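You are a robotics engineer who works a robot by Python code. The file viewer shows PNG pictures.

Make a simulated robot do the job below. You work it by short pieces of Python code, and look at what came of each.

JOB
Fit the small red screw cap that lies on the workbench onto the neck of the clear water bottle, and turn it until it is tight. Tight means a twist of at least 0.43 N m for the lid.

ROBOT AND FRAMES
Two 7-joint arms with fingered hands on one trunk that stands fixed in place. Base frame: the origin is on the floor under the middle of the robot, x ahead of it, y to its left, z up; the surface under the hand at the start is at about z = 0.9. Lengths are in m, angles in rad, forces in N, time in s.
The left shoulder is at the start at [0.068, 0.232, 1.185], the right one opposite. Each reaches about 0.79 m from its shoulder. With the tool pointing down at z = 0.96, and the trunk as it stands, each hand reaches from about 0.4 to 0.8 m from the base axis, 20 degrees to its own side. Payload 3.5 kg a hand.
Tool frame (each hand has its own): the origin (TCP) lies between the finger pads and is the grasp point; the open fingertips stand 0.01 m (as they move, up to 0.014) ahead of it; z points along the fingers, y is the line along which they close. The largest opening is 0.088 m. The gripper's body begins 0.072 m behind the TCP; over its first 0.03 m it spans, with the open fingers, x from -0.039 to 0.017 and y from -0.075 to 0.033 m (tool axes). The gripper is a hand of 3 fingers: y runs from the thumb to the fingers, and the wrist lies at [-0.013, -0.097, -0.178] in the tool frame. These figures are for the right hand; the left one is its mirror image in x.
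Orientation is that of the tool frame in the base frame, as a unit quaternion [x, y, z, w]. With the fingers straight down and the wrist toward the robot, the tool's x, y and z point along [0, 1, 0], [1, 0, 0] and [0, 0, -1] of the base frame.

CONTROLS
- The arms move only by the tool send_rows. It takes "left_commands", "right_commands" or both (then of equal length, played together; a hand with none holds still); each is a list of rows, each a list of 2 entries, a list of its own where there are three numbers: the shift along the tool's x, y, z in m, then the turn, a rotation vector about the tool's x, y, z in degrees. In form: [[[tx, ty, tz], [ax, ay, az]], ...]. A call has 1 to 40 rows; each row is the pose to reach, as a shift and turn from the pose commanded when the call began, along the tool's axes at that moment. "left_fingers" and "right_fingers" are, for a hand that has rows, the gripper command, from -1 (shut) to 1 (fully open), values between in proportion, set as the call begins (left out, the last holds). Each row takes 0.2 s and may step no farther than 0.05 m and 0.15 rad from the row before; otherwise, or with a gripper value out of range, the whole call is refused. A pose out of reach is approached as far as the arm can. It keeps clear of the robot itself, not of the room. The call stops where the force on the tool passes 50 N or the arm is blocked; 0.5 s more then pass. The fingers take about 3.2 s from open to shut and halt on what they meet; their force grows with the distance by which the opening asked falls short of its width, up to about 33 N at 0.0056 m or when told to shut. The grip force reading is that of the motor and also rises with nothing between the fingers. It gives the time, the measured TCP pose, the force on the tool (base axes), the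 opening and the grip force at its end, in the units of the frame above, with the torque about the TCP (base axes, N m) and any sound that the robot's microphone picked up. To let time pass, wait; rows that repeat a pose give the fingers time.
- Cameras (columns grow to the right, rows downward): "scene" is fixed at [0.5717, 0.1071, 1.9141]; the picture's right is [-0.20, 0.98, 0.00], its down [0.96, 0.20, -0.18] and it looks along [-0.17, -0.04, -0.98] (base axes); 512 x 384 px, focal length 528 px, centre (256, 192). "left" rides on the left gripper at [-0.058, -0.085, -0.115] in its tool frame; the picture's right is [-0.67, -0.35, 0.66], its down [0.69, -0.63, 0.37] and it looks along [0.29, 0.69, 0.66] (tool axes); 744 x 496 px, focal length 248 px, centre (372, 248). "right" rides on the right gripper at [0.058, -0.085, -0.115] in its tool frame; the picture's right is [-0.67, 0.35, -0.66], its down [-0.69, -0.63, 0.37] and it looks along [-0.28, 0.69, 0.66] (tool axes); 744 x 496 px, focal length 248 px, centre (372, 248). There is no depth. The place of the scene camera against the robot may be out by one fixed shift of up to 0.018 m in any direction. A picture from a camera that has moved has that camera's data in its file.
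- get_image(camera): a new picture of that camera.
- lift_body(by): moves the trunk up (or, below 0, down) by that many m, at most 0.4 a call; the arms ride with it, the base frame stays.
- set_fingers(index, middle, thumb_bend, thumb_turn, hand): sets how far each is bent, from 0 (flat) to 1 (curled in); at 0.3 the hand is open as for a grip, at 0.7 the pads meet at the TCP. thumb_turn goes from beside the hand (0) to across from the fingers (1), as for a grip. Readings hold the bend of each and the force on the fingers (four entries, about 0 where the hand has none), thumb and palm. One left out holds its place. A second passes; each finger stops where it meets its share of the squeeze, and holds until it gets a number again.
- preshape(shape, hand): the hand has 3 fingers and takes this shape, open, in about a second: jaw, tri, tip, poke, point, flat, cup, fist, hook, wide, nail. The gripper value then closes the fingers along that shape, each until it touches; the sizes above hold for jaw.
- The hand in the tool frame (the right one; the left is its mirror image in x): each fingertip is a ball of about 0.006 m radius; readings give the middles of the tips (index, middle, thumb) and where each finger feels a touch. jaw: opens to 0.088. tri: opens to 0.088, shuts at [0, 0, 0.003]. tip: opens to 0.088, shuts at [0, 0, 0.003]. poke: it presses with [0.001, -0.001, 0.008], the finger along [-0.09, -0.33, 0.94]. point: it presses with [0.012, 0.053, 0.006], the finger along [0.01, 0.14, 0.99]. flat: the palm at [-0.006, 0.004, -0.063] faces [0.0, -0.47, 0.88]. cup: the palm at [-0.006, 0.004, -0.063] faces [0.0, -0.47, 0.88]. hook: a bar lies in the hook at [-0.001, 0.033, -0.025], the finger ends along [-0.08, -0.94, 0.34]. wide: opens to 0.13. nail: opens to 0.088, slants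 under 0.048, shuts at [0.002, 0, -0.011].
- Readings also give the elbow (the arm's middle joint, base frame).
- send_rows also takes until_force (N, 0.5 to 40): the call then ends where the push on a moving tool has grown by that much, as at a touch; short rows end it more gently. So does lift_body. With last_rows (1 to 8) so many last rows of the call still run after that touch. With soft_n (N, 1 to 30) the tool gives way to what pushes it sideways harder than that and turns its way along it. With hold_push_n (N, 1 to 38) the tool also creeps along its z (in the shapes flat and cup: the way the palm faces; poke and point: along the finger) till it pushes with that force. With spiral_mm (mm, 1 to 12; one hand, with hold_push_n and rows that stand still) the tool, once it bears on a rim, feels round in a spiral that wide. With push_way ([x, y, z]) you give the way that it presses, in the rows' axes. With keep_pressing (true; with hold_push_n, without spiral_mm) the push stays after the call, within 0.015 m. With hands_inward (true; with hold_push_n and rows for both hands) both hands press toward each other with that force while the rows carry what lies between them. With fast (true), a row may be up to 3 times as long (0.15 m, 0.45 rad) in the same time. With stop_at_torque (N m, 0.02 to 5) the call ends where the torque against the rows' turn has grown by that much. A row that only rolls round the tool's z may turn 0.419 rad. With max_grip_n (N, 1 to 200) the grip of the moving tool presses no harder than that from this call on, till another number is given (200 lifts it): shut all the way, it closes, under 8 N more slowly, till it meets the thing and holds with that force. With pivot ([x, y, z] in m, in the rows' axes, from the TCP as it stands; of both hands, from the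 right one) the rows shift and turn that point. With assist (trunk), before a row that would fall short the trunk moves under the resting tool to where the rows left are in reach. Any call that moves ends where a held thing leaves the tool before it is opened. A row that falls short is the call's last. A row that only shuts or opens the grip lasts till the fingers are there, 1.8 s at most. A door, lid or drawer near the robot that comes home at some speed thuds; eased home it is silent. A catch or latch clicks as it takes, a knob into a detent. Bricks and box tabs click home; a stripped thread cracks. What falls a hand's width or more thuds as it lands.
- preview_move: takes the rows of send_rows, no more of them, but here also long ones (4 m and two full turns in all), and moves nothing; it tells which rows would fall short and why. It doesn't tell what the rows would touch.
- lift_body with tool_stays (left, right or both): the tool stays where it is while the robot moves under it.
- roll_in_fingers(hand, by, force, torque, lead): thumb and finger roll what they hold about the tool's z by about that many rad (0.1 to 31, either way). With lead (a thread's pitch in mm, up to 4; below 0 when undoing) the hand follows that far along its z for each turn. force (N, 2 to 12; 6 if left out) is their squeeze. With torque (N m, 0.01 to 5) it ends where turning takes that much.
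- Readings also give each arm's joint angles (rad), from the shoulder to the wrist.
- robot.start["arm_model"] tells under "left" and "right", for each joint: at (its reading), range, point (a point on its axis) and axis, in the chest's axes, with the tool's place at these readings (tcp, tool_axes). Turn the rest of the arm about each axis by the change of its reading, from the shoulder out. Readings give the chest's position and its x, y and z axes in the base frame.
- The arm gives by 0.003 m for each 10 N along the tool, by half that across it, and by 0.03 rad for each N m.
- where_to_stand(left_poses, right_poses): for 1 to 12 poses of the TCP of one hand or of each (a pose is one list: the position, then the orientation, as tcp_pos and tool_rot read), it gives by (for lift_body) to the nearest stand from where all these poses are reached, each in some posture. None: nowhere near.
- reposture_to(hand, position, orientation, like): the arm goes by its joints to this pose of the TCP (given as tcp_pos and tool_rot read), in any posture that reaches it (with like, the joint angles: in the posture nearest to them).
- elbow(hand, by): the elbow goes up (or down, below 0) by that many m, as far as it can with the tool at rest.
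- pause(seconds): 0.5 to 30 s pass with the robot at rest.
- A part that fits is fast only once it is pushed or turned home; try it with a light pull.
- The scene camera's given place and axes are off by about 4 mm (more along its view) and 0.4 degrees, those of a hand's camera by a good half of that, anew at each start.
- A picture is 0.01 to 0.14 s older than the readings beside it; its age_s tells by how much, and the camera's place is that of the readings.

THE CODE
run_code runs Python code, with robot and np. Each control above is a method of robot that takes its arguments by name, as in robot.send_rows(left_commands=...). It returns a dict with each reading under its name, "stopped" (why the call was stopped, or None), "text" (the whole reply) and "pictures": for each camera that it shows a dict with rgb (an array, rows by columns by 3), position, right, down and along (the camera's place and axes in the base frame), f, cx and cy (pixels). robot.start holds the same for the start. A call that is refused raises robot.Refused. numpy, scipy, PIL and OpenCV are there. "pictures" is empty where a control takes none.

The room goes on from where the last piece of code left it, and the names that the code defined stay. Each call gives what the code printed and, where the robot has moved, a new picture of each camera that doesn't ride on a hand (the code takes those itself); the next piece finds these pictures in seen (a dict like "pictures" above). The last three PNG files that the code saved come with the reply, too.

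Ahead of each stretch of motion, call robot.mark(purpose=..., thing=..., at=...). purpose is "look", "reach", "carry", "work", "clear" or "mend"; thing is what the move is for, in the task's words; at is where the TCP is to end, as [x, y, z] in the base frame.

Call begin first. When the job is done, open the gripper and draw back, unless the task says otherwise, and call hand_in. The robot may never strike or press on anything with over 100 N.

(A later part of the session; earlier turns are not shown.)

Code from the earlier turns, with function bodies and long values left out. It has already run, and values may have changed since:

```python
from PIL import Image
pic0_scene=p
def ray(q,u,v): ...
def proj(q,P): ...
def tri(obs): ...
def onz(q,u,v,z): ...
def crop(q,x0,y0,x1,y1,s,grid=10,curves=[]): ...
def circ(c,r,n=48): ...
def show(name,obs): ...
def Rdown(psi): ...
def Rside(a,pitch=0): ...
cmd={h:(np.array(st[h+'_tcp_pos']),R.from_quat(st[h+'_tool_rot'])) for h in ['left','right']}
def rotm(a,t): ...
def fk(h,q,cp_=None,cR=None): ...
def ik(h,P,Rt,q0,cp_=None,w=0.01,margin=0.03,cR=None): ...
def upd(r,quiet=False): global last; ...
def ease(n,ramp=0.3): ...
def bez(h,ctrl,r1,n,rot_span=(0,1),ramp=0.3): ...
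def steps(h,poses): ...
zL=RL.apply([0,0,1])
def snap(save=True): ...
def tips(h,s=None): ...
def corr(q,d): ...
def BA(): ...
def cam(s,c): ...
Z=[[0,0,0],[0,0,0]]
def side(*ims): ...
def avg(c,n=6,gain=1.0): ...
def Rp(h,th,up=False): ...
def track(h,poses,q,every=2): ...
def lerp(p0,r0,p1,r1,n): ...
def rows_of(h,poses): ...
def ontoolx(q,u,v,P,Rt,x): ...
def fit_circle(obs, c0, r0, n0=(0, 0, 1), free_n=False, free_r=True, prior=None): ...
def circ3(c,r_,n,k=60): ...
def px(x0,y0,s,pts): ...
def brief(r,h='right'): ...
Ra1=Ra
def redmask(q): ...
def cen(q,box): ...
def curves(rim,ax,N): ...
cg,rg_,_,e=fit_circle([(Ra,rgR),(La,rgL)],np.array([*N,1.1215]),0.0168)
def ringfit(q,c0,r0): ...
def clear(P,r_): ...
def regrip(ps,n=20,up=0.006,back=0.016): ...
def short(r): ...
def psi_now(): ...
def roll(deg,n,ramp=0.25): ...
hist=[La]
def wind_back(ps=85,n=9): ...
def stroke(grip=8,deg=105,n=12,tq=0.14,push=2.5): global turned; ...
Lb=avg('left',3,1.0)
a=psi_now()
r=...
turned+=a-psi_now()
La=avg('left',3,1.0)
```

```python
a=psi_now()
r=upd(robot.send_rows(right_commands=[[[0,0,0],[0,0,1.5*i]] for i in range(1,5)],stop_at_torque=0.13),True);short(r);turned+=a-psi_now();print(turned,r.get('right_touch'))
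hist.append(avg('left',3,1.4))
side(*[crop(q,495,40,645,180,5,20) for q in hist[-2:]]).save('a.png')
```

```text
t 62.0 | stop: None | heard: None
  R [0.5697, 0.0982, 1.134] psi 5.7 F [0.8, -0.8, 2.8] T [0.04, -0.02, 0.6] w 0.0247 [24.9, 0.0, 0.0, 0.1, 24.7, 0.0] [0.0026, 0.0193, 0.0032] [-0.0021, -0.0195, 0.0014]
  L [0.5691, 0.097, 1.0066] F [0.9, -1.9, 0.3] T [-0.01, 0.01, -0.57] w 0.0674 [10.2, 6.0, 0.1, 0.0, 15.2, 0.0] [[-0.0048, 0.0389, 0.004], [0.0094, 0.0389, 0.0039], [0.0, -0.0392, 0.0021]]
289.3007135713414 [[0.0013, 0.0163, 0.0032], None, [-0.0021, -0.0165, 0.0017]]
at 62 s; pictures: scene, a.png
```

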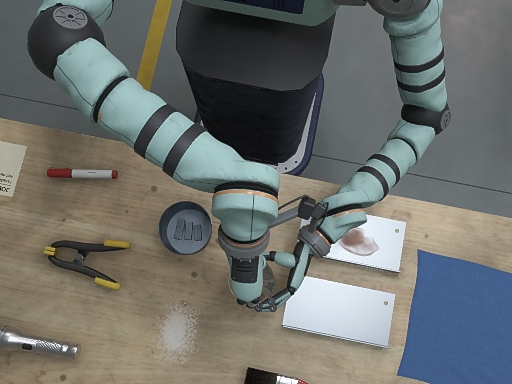

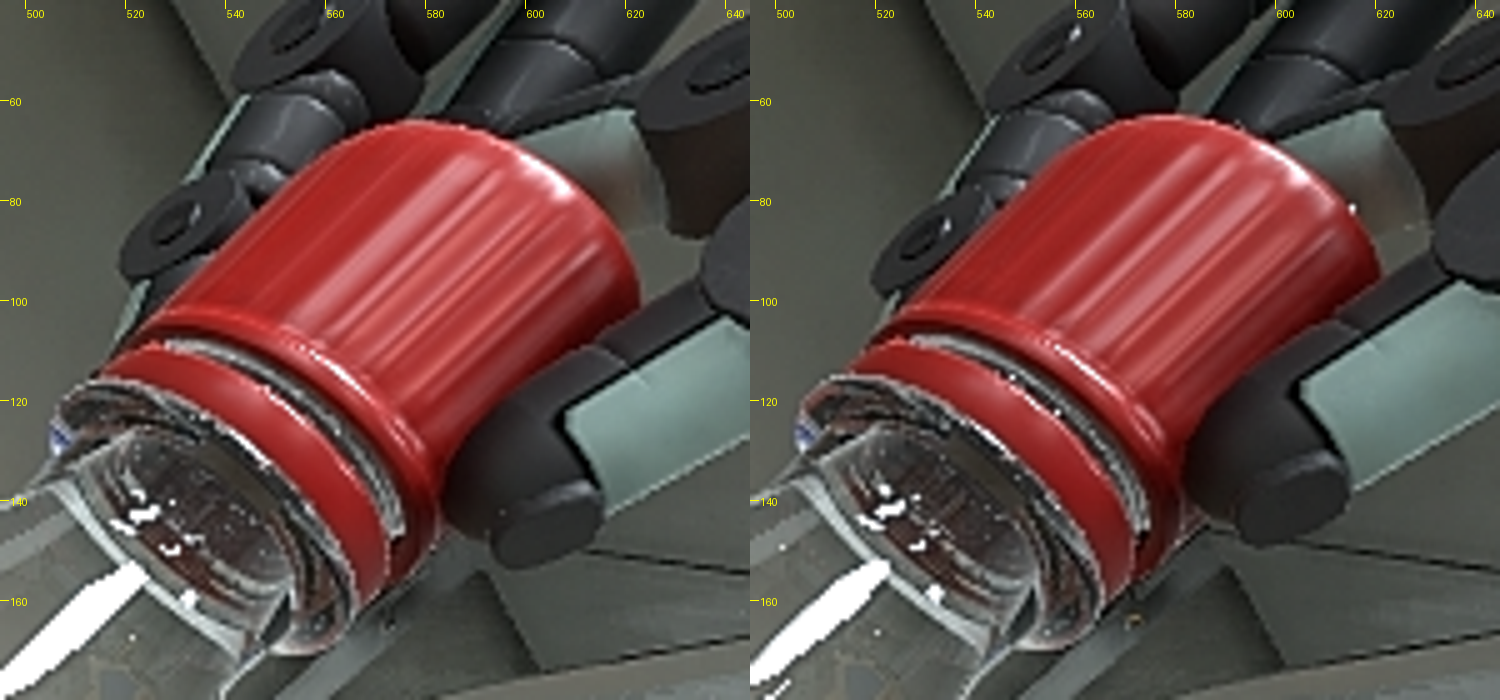

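```python
p0,r0=cmd['right'];endR=np.array([0.50,-0.08,1.25])
pr=bez('right',[p0+[0,0,0.09],endR],r0,10)
pv=robot.preview_move(right_commands=rows_of('right',pr))['text'];print(pv)
robot.mark(purpose='clear',thing='small red screw cap',at=[float(a) for a in endR])
r=upd(robot.send_rows(right_commands=[Z]+rows_of('right',pr),right_fingers=0.15),True);short(r)
Sa,La,Ra=avg('scene',gain=1.1),avg('left',gain=1.4),avg('right',gain=1.1)
crop(La,490,45,640,180,8,10).save('a.png')
crop(Ra,0,0,744,496,2,0).save('b.png')
crop(Sa,212,240,292,320,10,5).save('c.png')
```

```text
every row is in reach
right fingertips at the last pose, as now bent (base frame): [[0.516, -0.074, 1.248], [0.496, -0.084, 1.3], [0.477, -0.081, 1.249]]
t 66.2 | stop: None | heard: None
  R [0.4968, -0.0768, 1.2503] psi 4.6 F [0.0, -0.5, 0.2] T [0.03, 0.01, 0.01] w 0.0529 [0.1, 0.0, 0.0, 0.0, 0.0, 0.0] [0.0, 0.0308, 0.0029] [0.0004, -0.0325, 0.003]
  L [0.5697, 0.0975, 1.0064] F [-0.7, 0.7, -1.1] T [0.0, 0.02, 0.04] w 0.0669 [9.7, 6.1, 0.0, 0.0, 15.4, 0.1] [[-0.0048, 0.0389, 0.004], [0.0094, 0.0389, 0.0039], [0.0, -0.0392, 0.0021]]
at 66 s; pictures: scene, a.png, b.png, c.png
```

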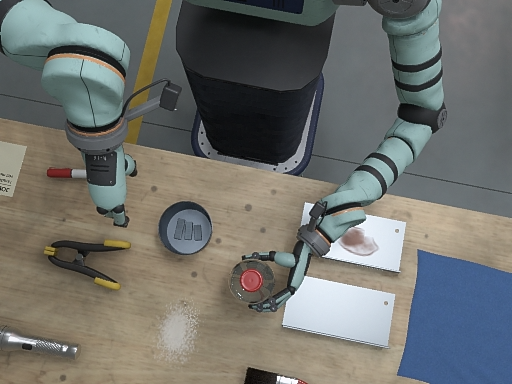

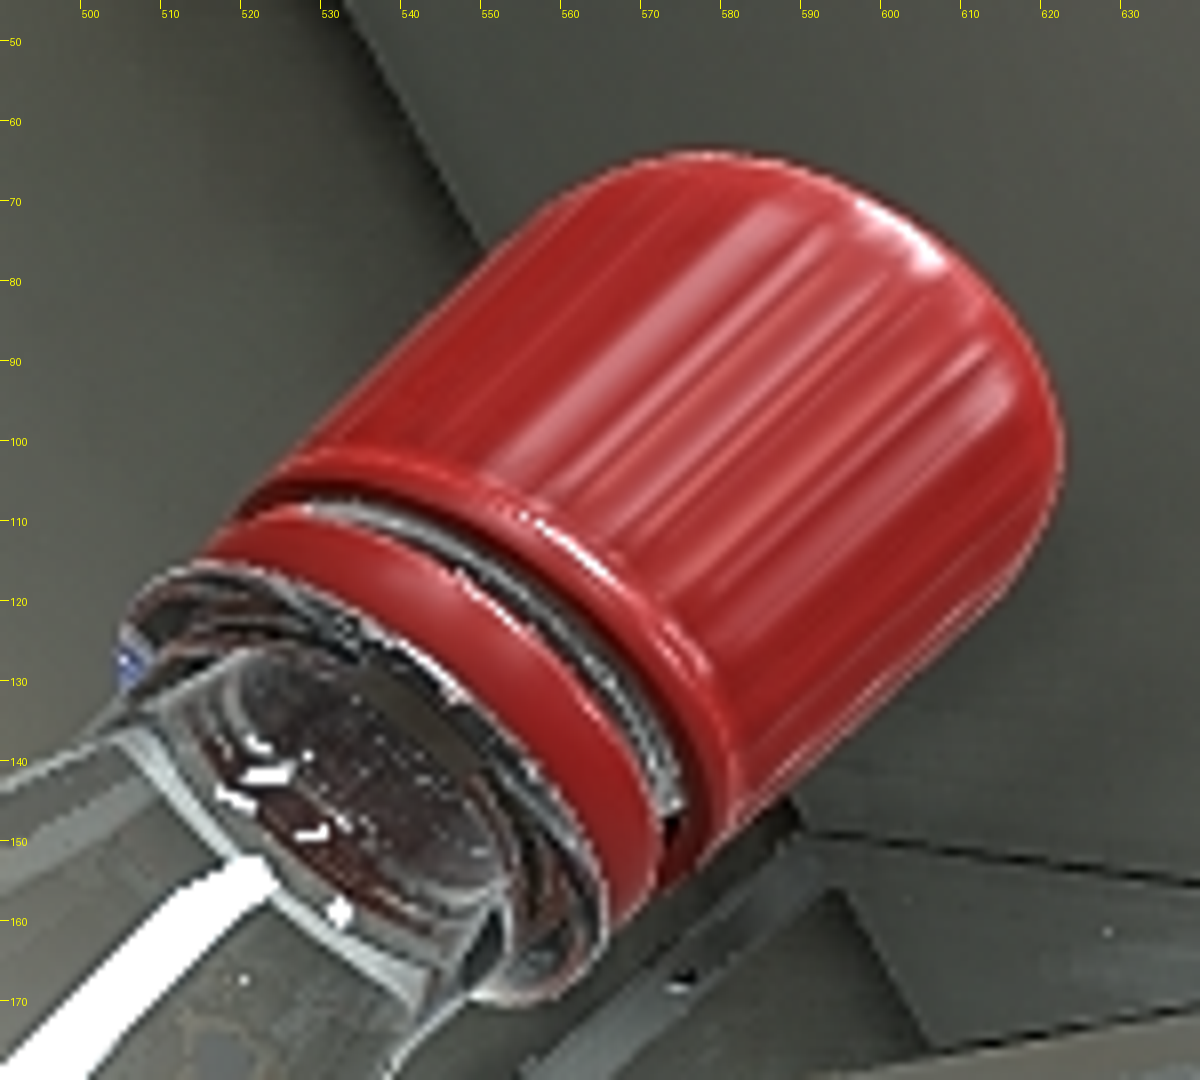

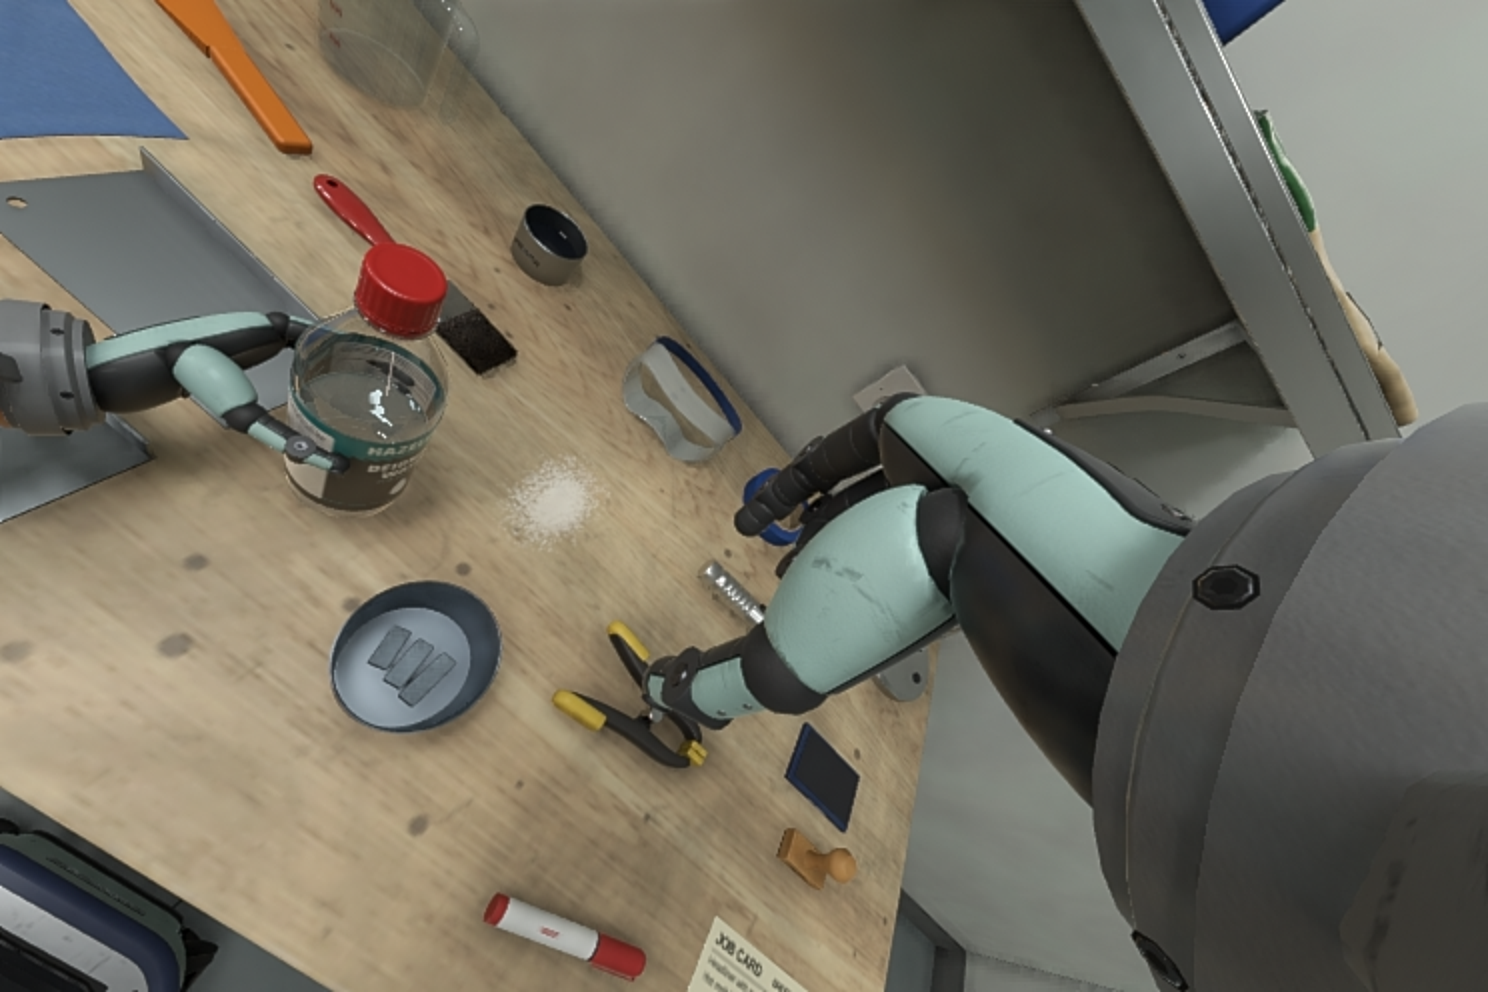

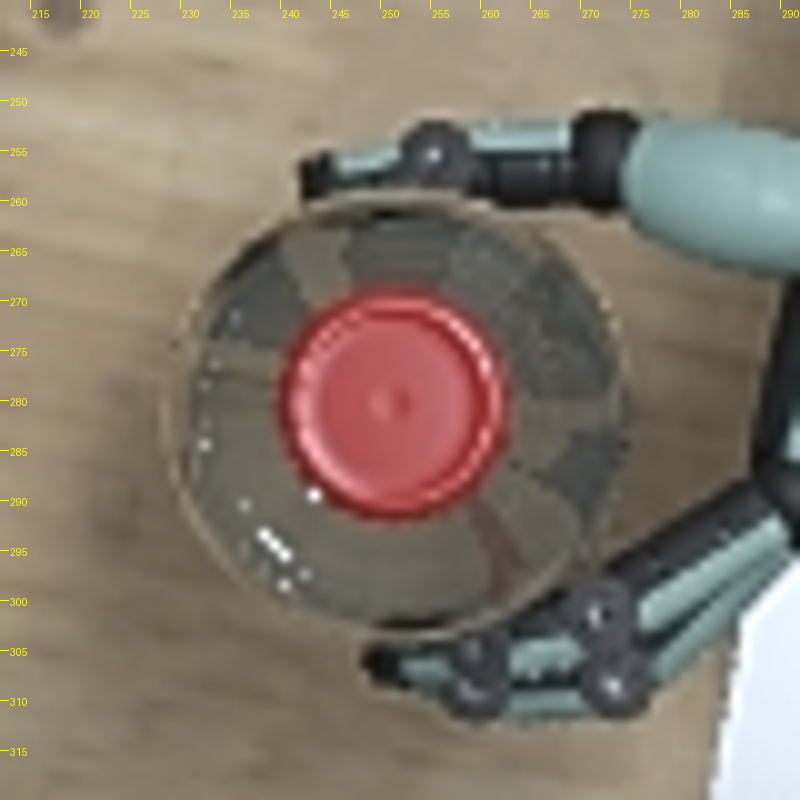

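```python
rimP=px(490,45,8,[(240,503),(275,470),(335,455),(420,468),(520,512),(605,570),(675,640),(725,720),(738,780),(722,835),(690,866)])
rgP=px(490,45,8,[(215,535),(250,517),(295,512),(370,528),(460,574),(540,640),(610,722),(650,800),(660,855),(645,900)])
g,gr,gn,e=fit_circle([(La,rgP)],cg,rg_,free_r=False);print('ring',g,e)
c_,_,cn_,e=fit_circle([(La,rimP)],g+[0,0,0.0025],0.0173,free_r=False,prior=0.002);print('rim',c_,c_-g,e)
cur=[(circ(g,rg_),'lime'),(circ(g+[0,0,0.0026],0.0173),'cyan'),(circ(g+[0,0,0.0225],0.0165),'blue'),(circ(g+[0,0,0.020],0.0137),'yellow')]
crop(La,490,45,640,180,8,10,curves=cur).save('a.png')
o=px(310,240,7,[(122,325),(140,270),(200,205),(290,160),(370,147),(450,163),(505,205),(527,265),(500,345),(430,410),(350,447),(280,457),(200,440),(145,395)])
c0,_,_,e=fit_circle([(Ra1,o)],np.array([0.5755,-0.3254,0.921]),0.0173,free_r=False);print(c0,e)
crop(Ra1,310,240,410,350,9,10,curves=[(circ(c0,0.0173),'cyan'),(circ(c0,0.015),'white'),(circ(c0-[0,0,0.0175],0.0148),'lime')]).save('b.png')
```

```text
ring [0.5684 0.102  1.1216] 0.30166359400027337
rim [0.5695 0.101  1.1258] [ 0.0011 -0.001   0.0042] 0.4999404436849875
[ 0.5755 -0.3257  0.9232] 0.19436384925445788
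at 66 s; pictures: a.png, b.png
```

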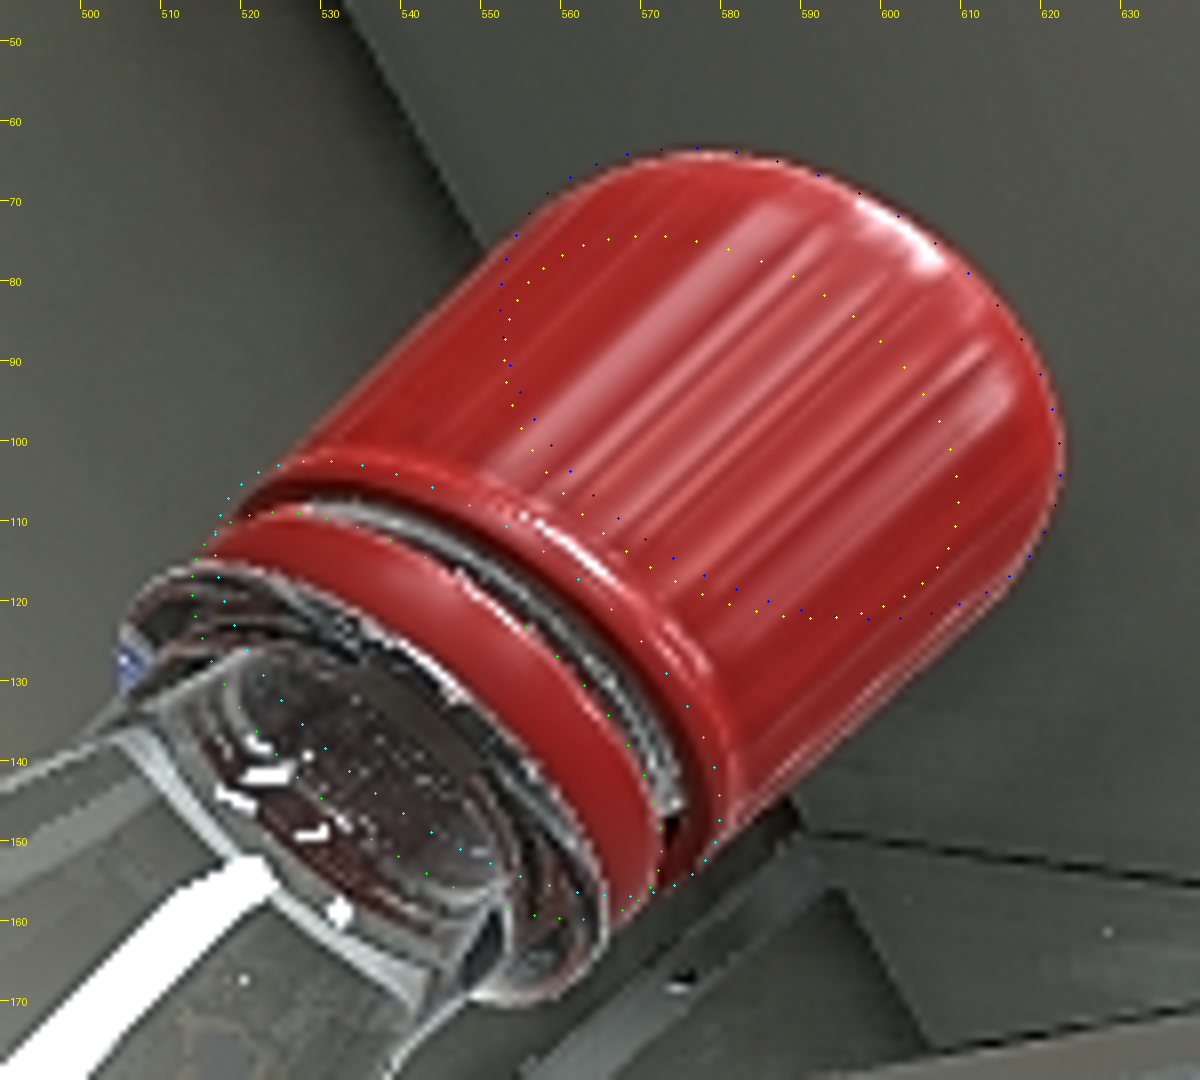

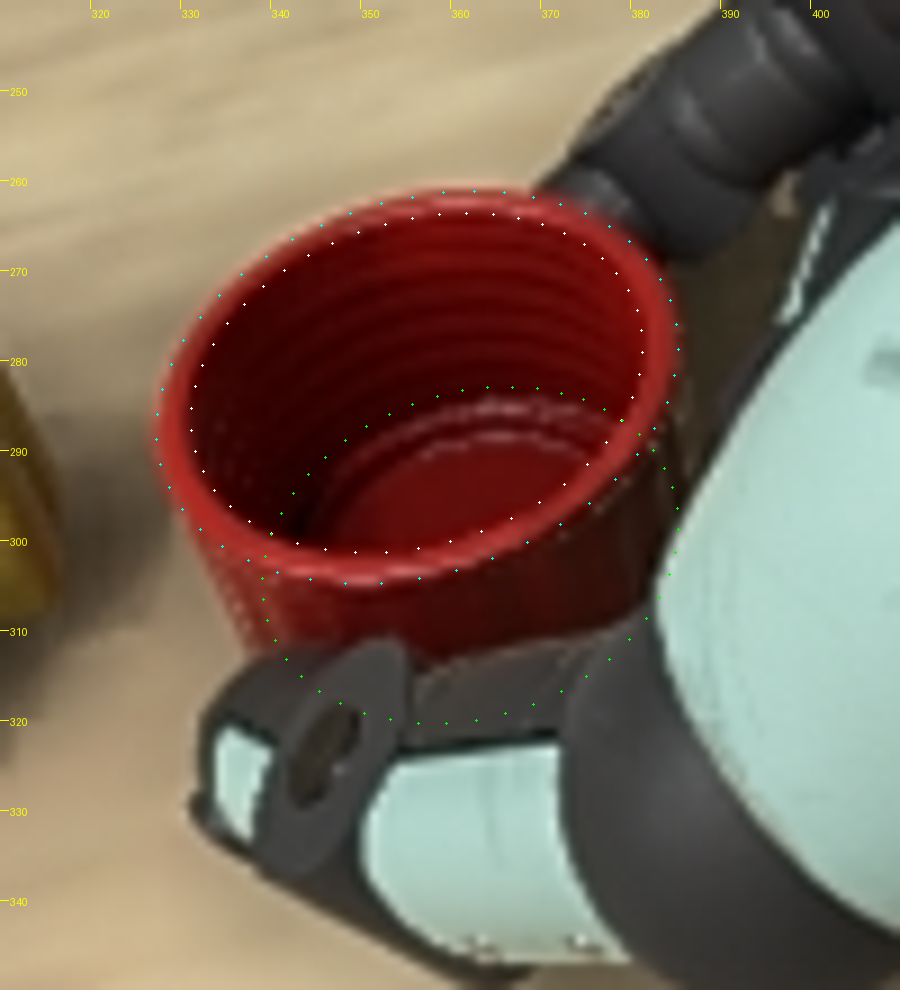

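```python
p0,r0=cmd['left'];endL=p0-0.12*zL+[0,0,0.04]
pl=bez('left',[p0-0.07*zL,endL],r0,8)
print(robot.preview_move(left_commands=rows_of('left',pl))['text'])
robot.mark(purpose='clear',thing='clear water bottle',at=[float(a) for a in endL])
r=upd(robot.send_rows(left_commands=[Z]+rows_of('left',pl),left_fingers=0.55),True);short(r)
sE=snap(False)
side(Image.fromarray(pic0_scene['rgb']).resize((768,576)),Image.fromarray(sE['scene']['rgb']).resize((768,576))).save('a.png')
crop(sE['left'],0,0,744,496,2,0).save('b.png')
crop(sE['right'],0,0,744,496,2,0).save('c.png')
```

```text
every row is in reach
left fingertips at the last pose, as now bent (base frame): [[0.567, 0.219, 1.05], [0.567, 0.219, 1.036], [0.494, 0.194, 1.045]]
t 69.6 | stop: None | heard: None
  R [0.4967, -0.0764, 1.2504] psi 4.6 F [-0.5, 0.9, -0.1] T [0.01, -0.03, -0.01] w 0.0529 [0.1, 0.0, 0.0, 0.1, 0.1, 0.2] [0.0, 0.0308, 0.0029] [0.0004, -0.0325, 0.003]
  L [0.5294, 0.2108, 1.0451] F [0.7, 0.7, -0.7] T [0.03, -0.02, 0.0] w 0.1023 [0.0, 0.0, 0.0, 0.0, 0.0, 0.1] [[-0.0055, 0.0562, -0.002], [0.0089, 0.0568, -0.0002], [0.0002, -0.0574, -0.0033]]
at 70 s; pictures: scene, a.png, b.png, c.png
```

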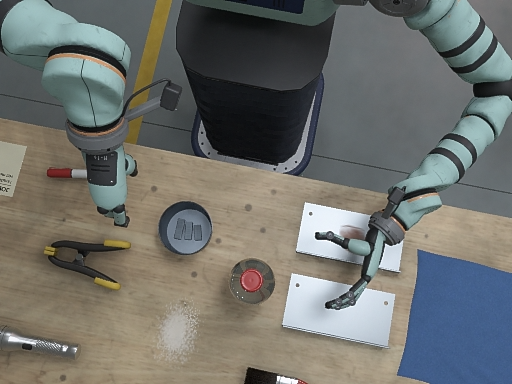

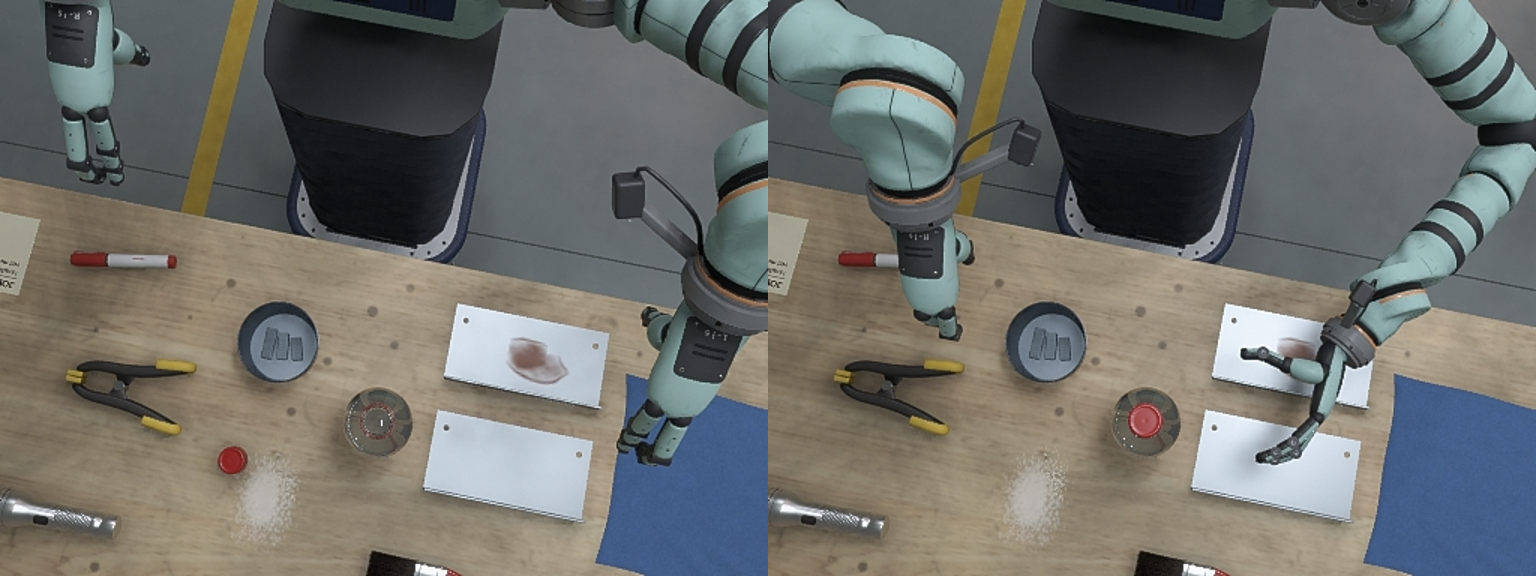

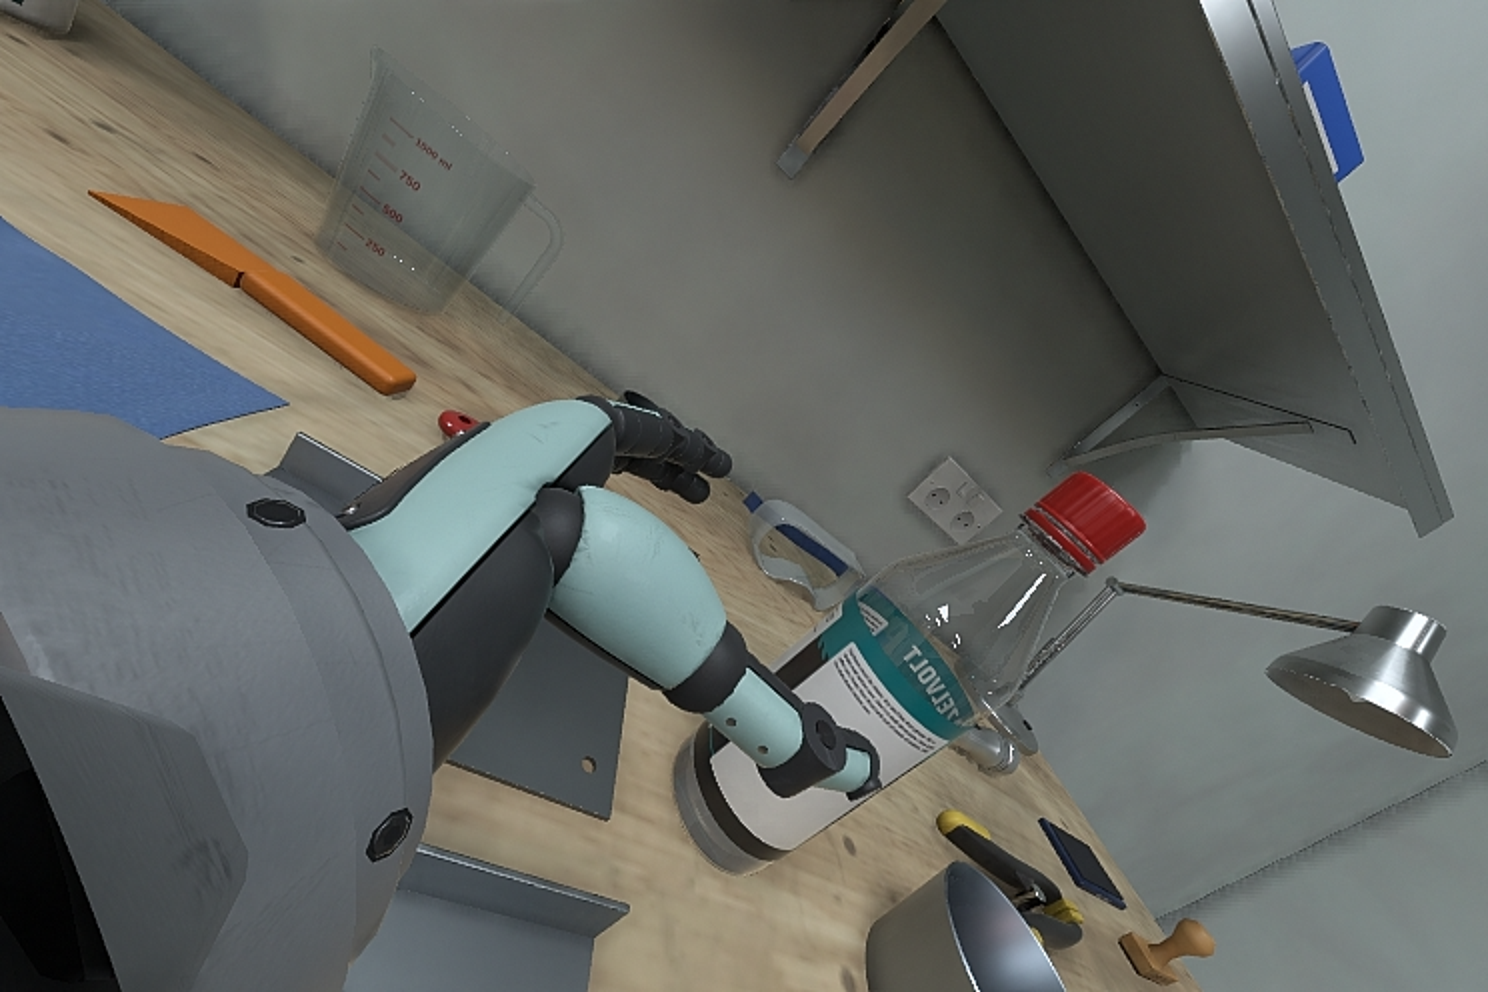

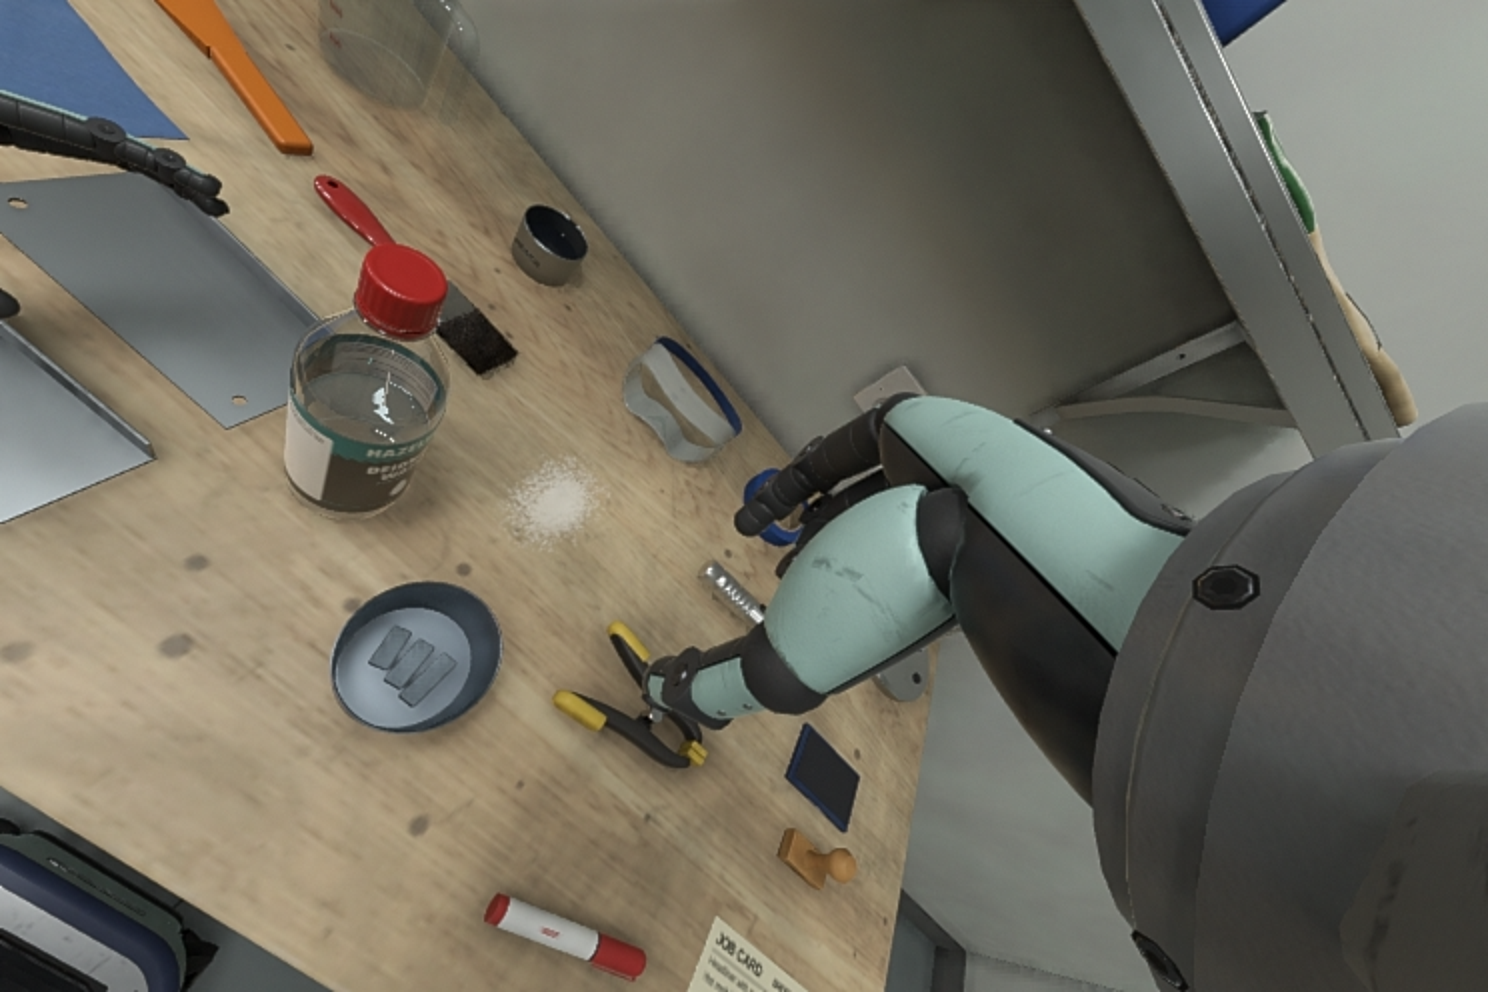

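Request:
hand_in()

```text
Handed in.
```

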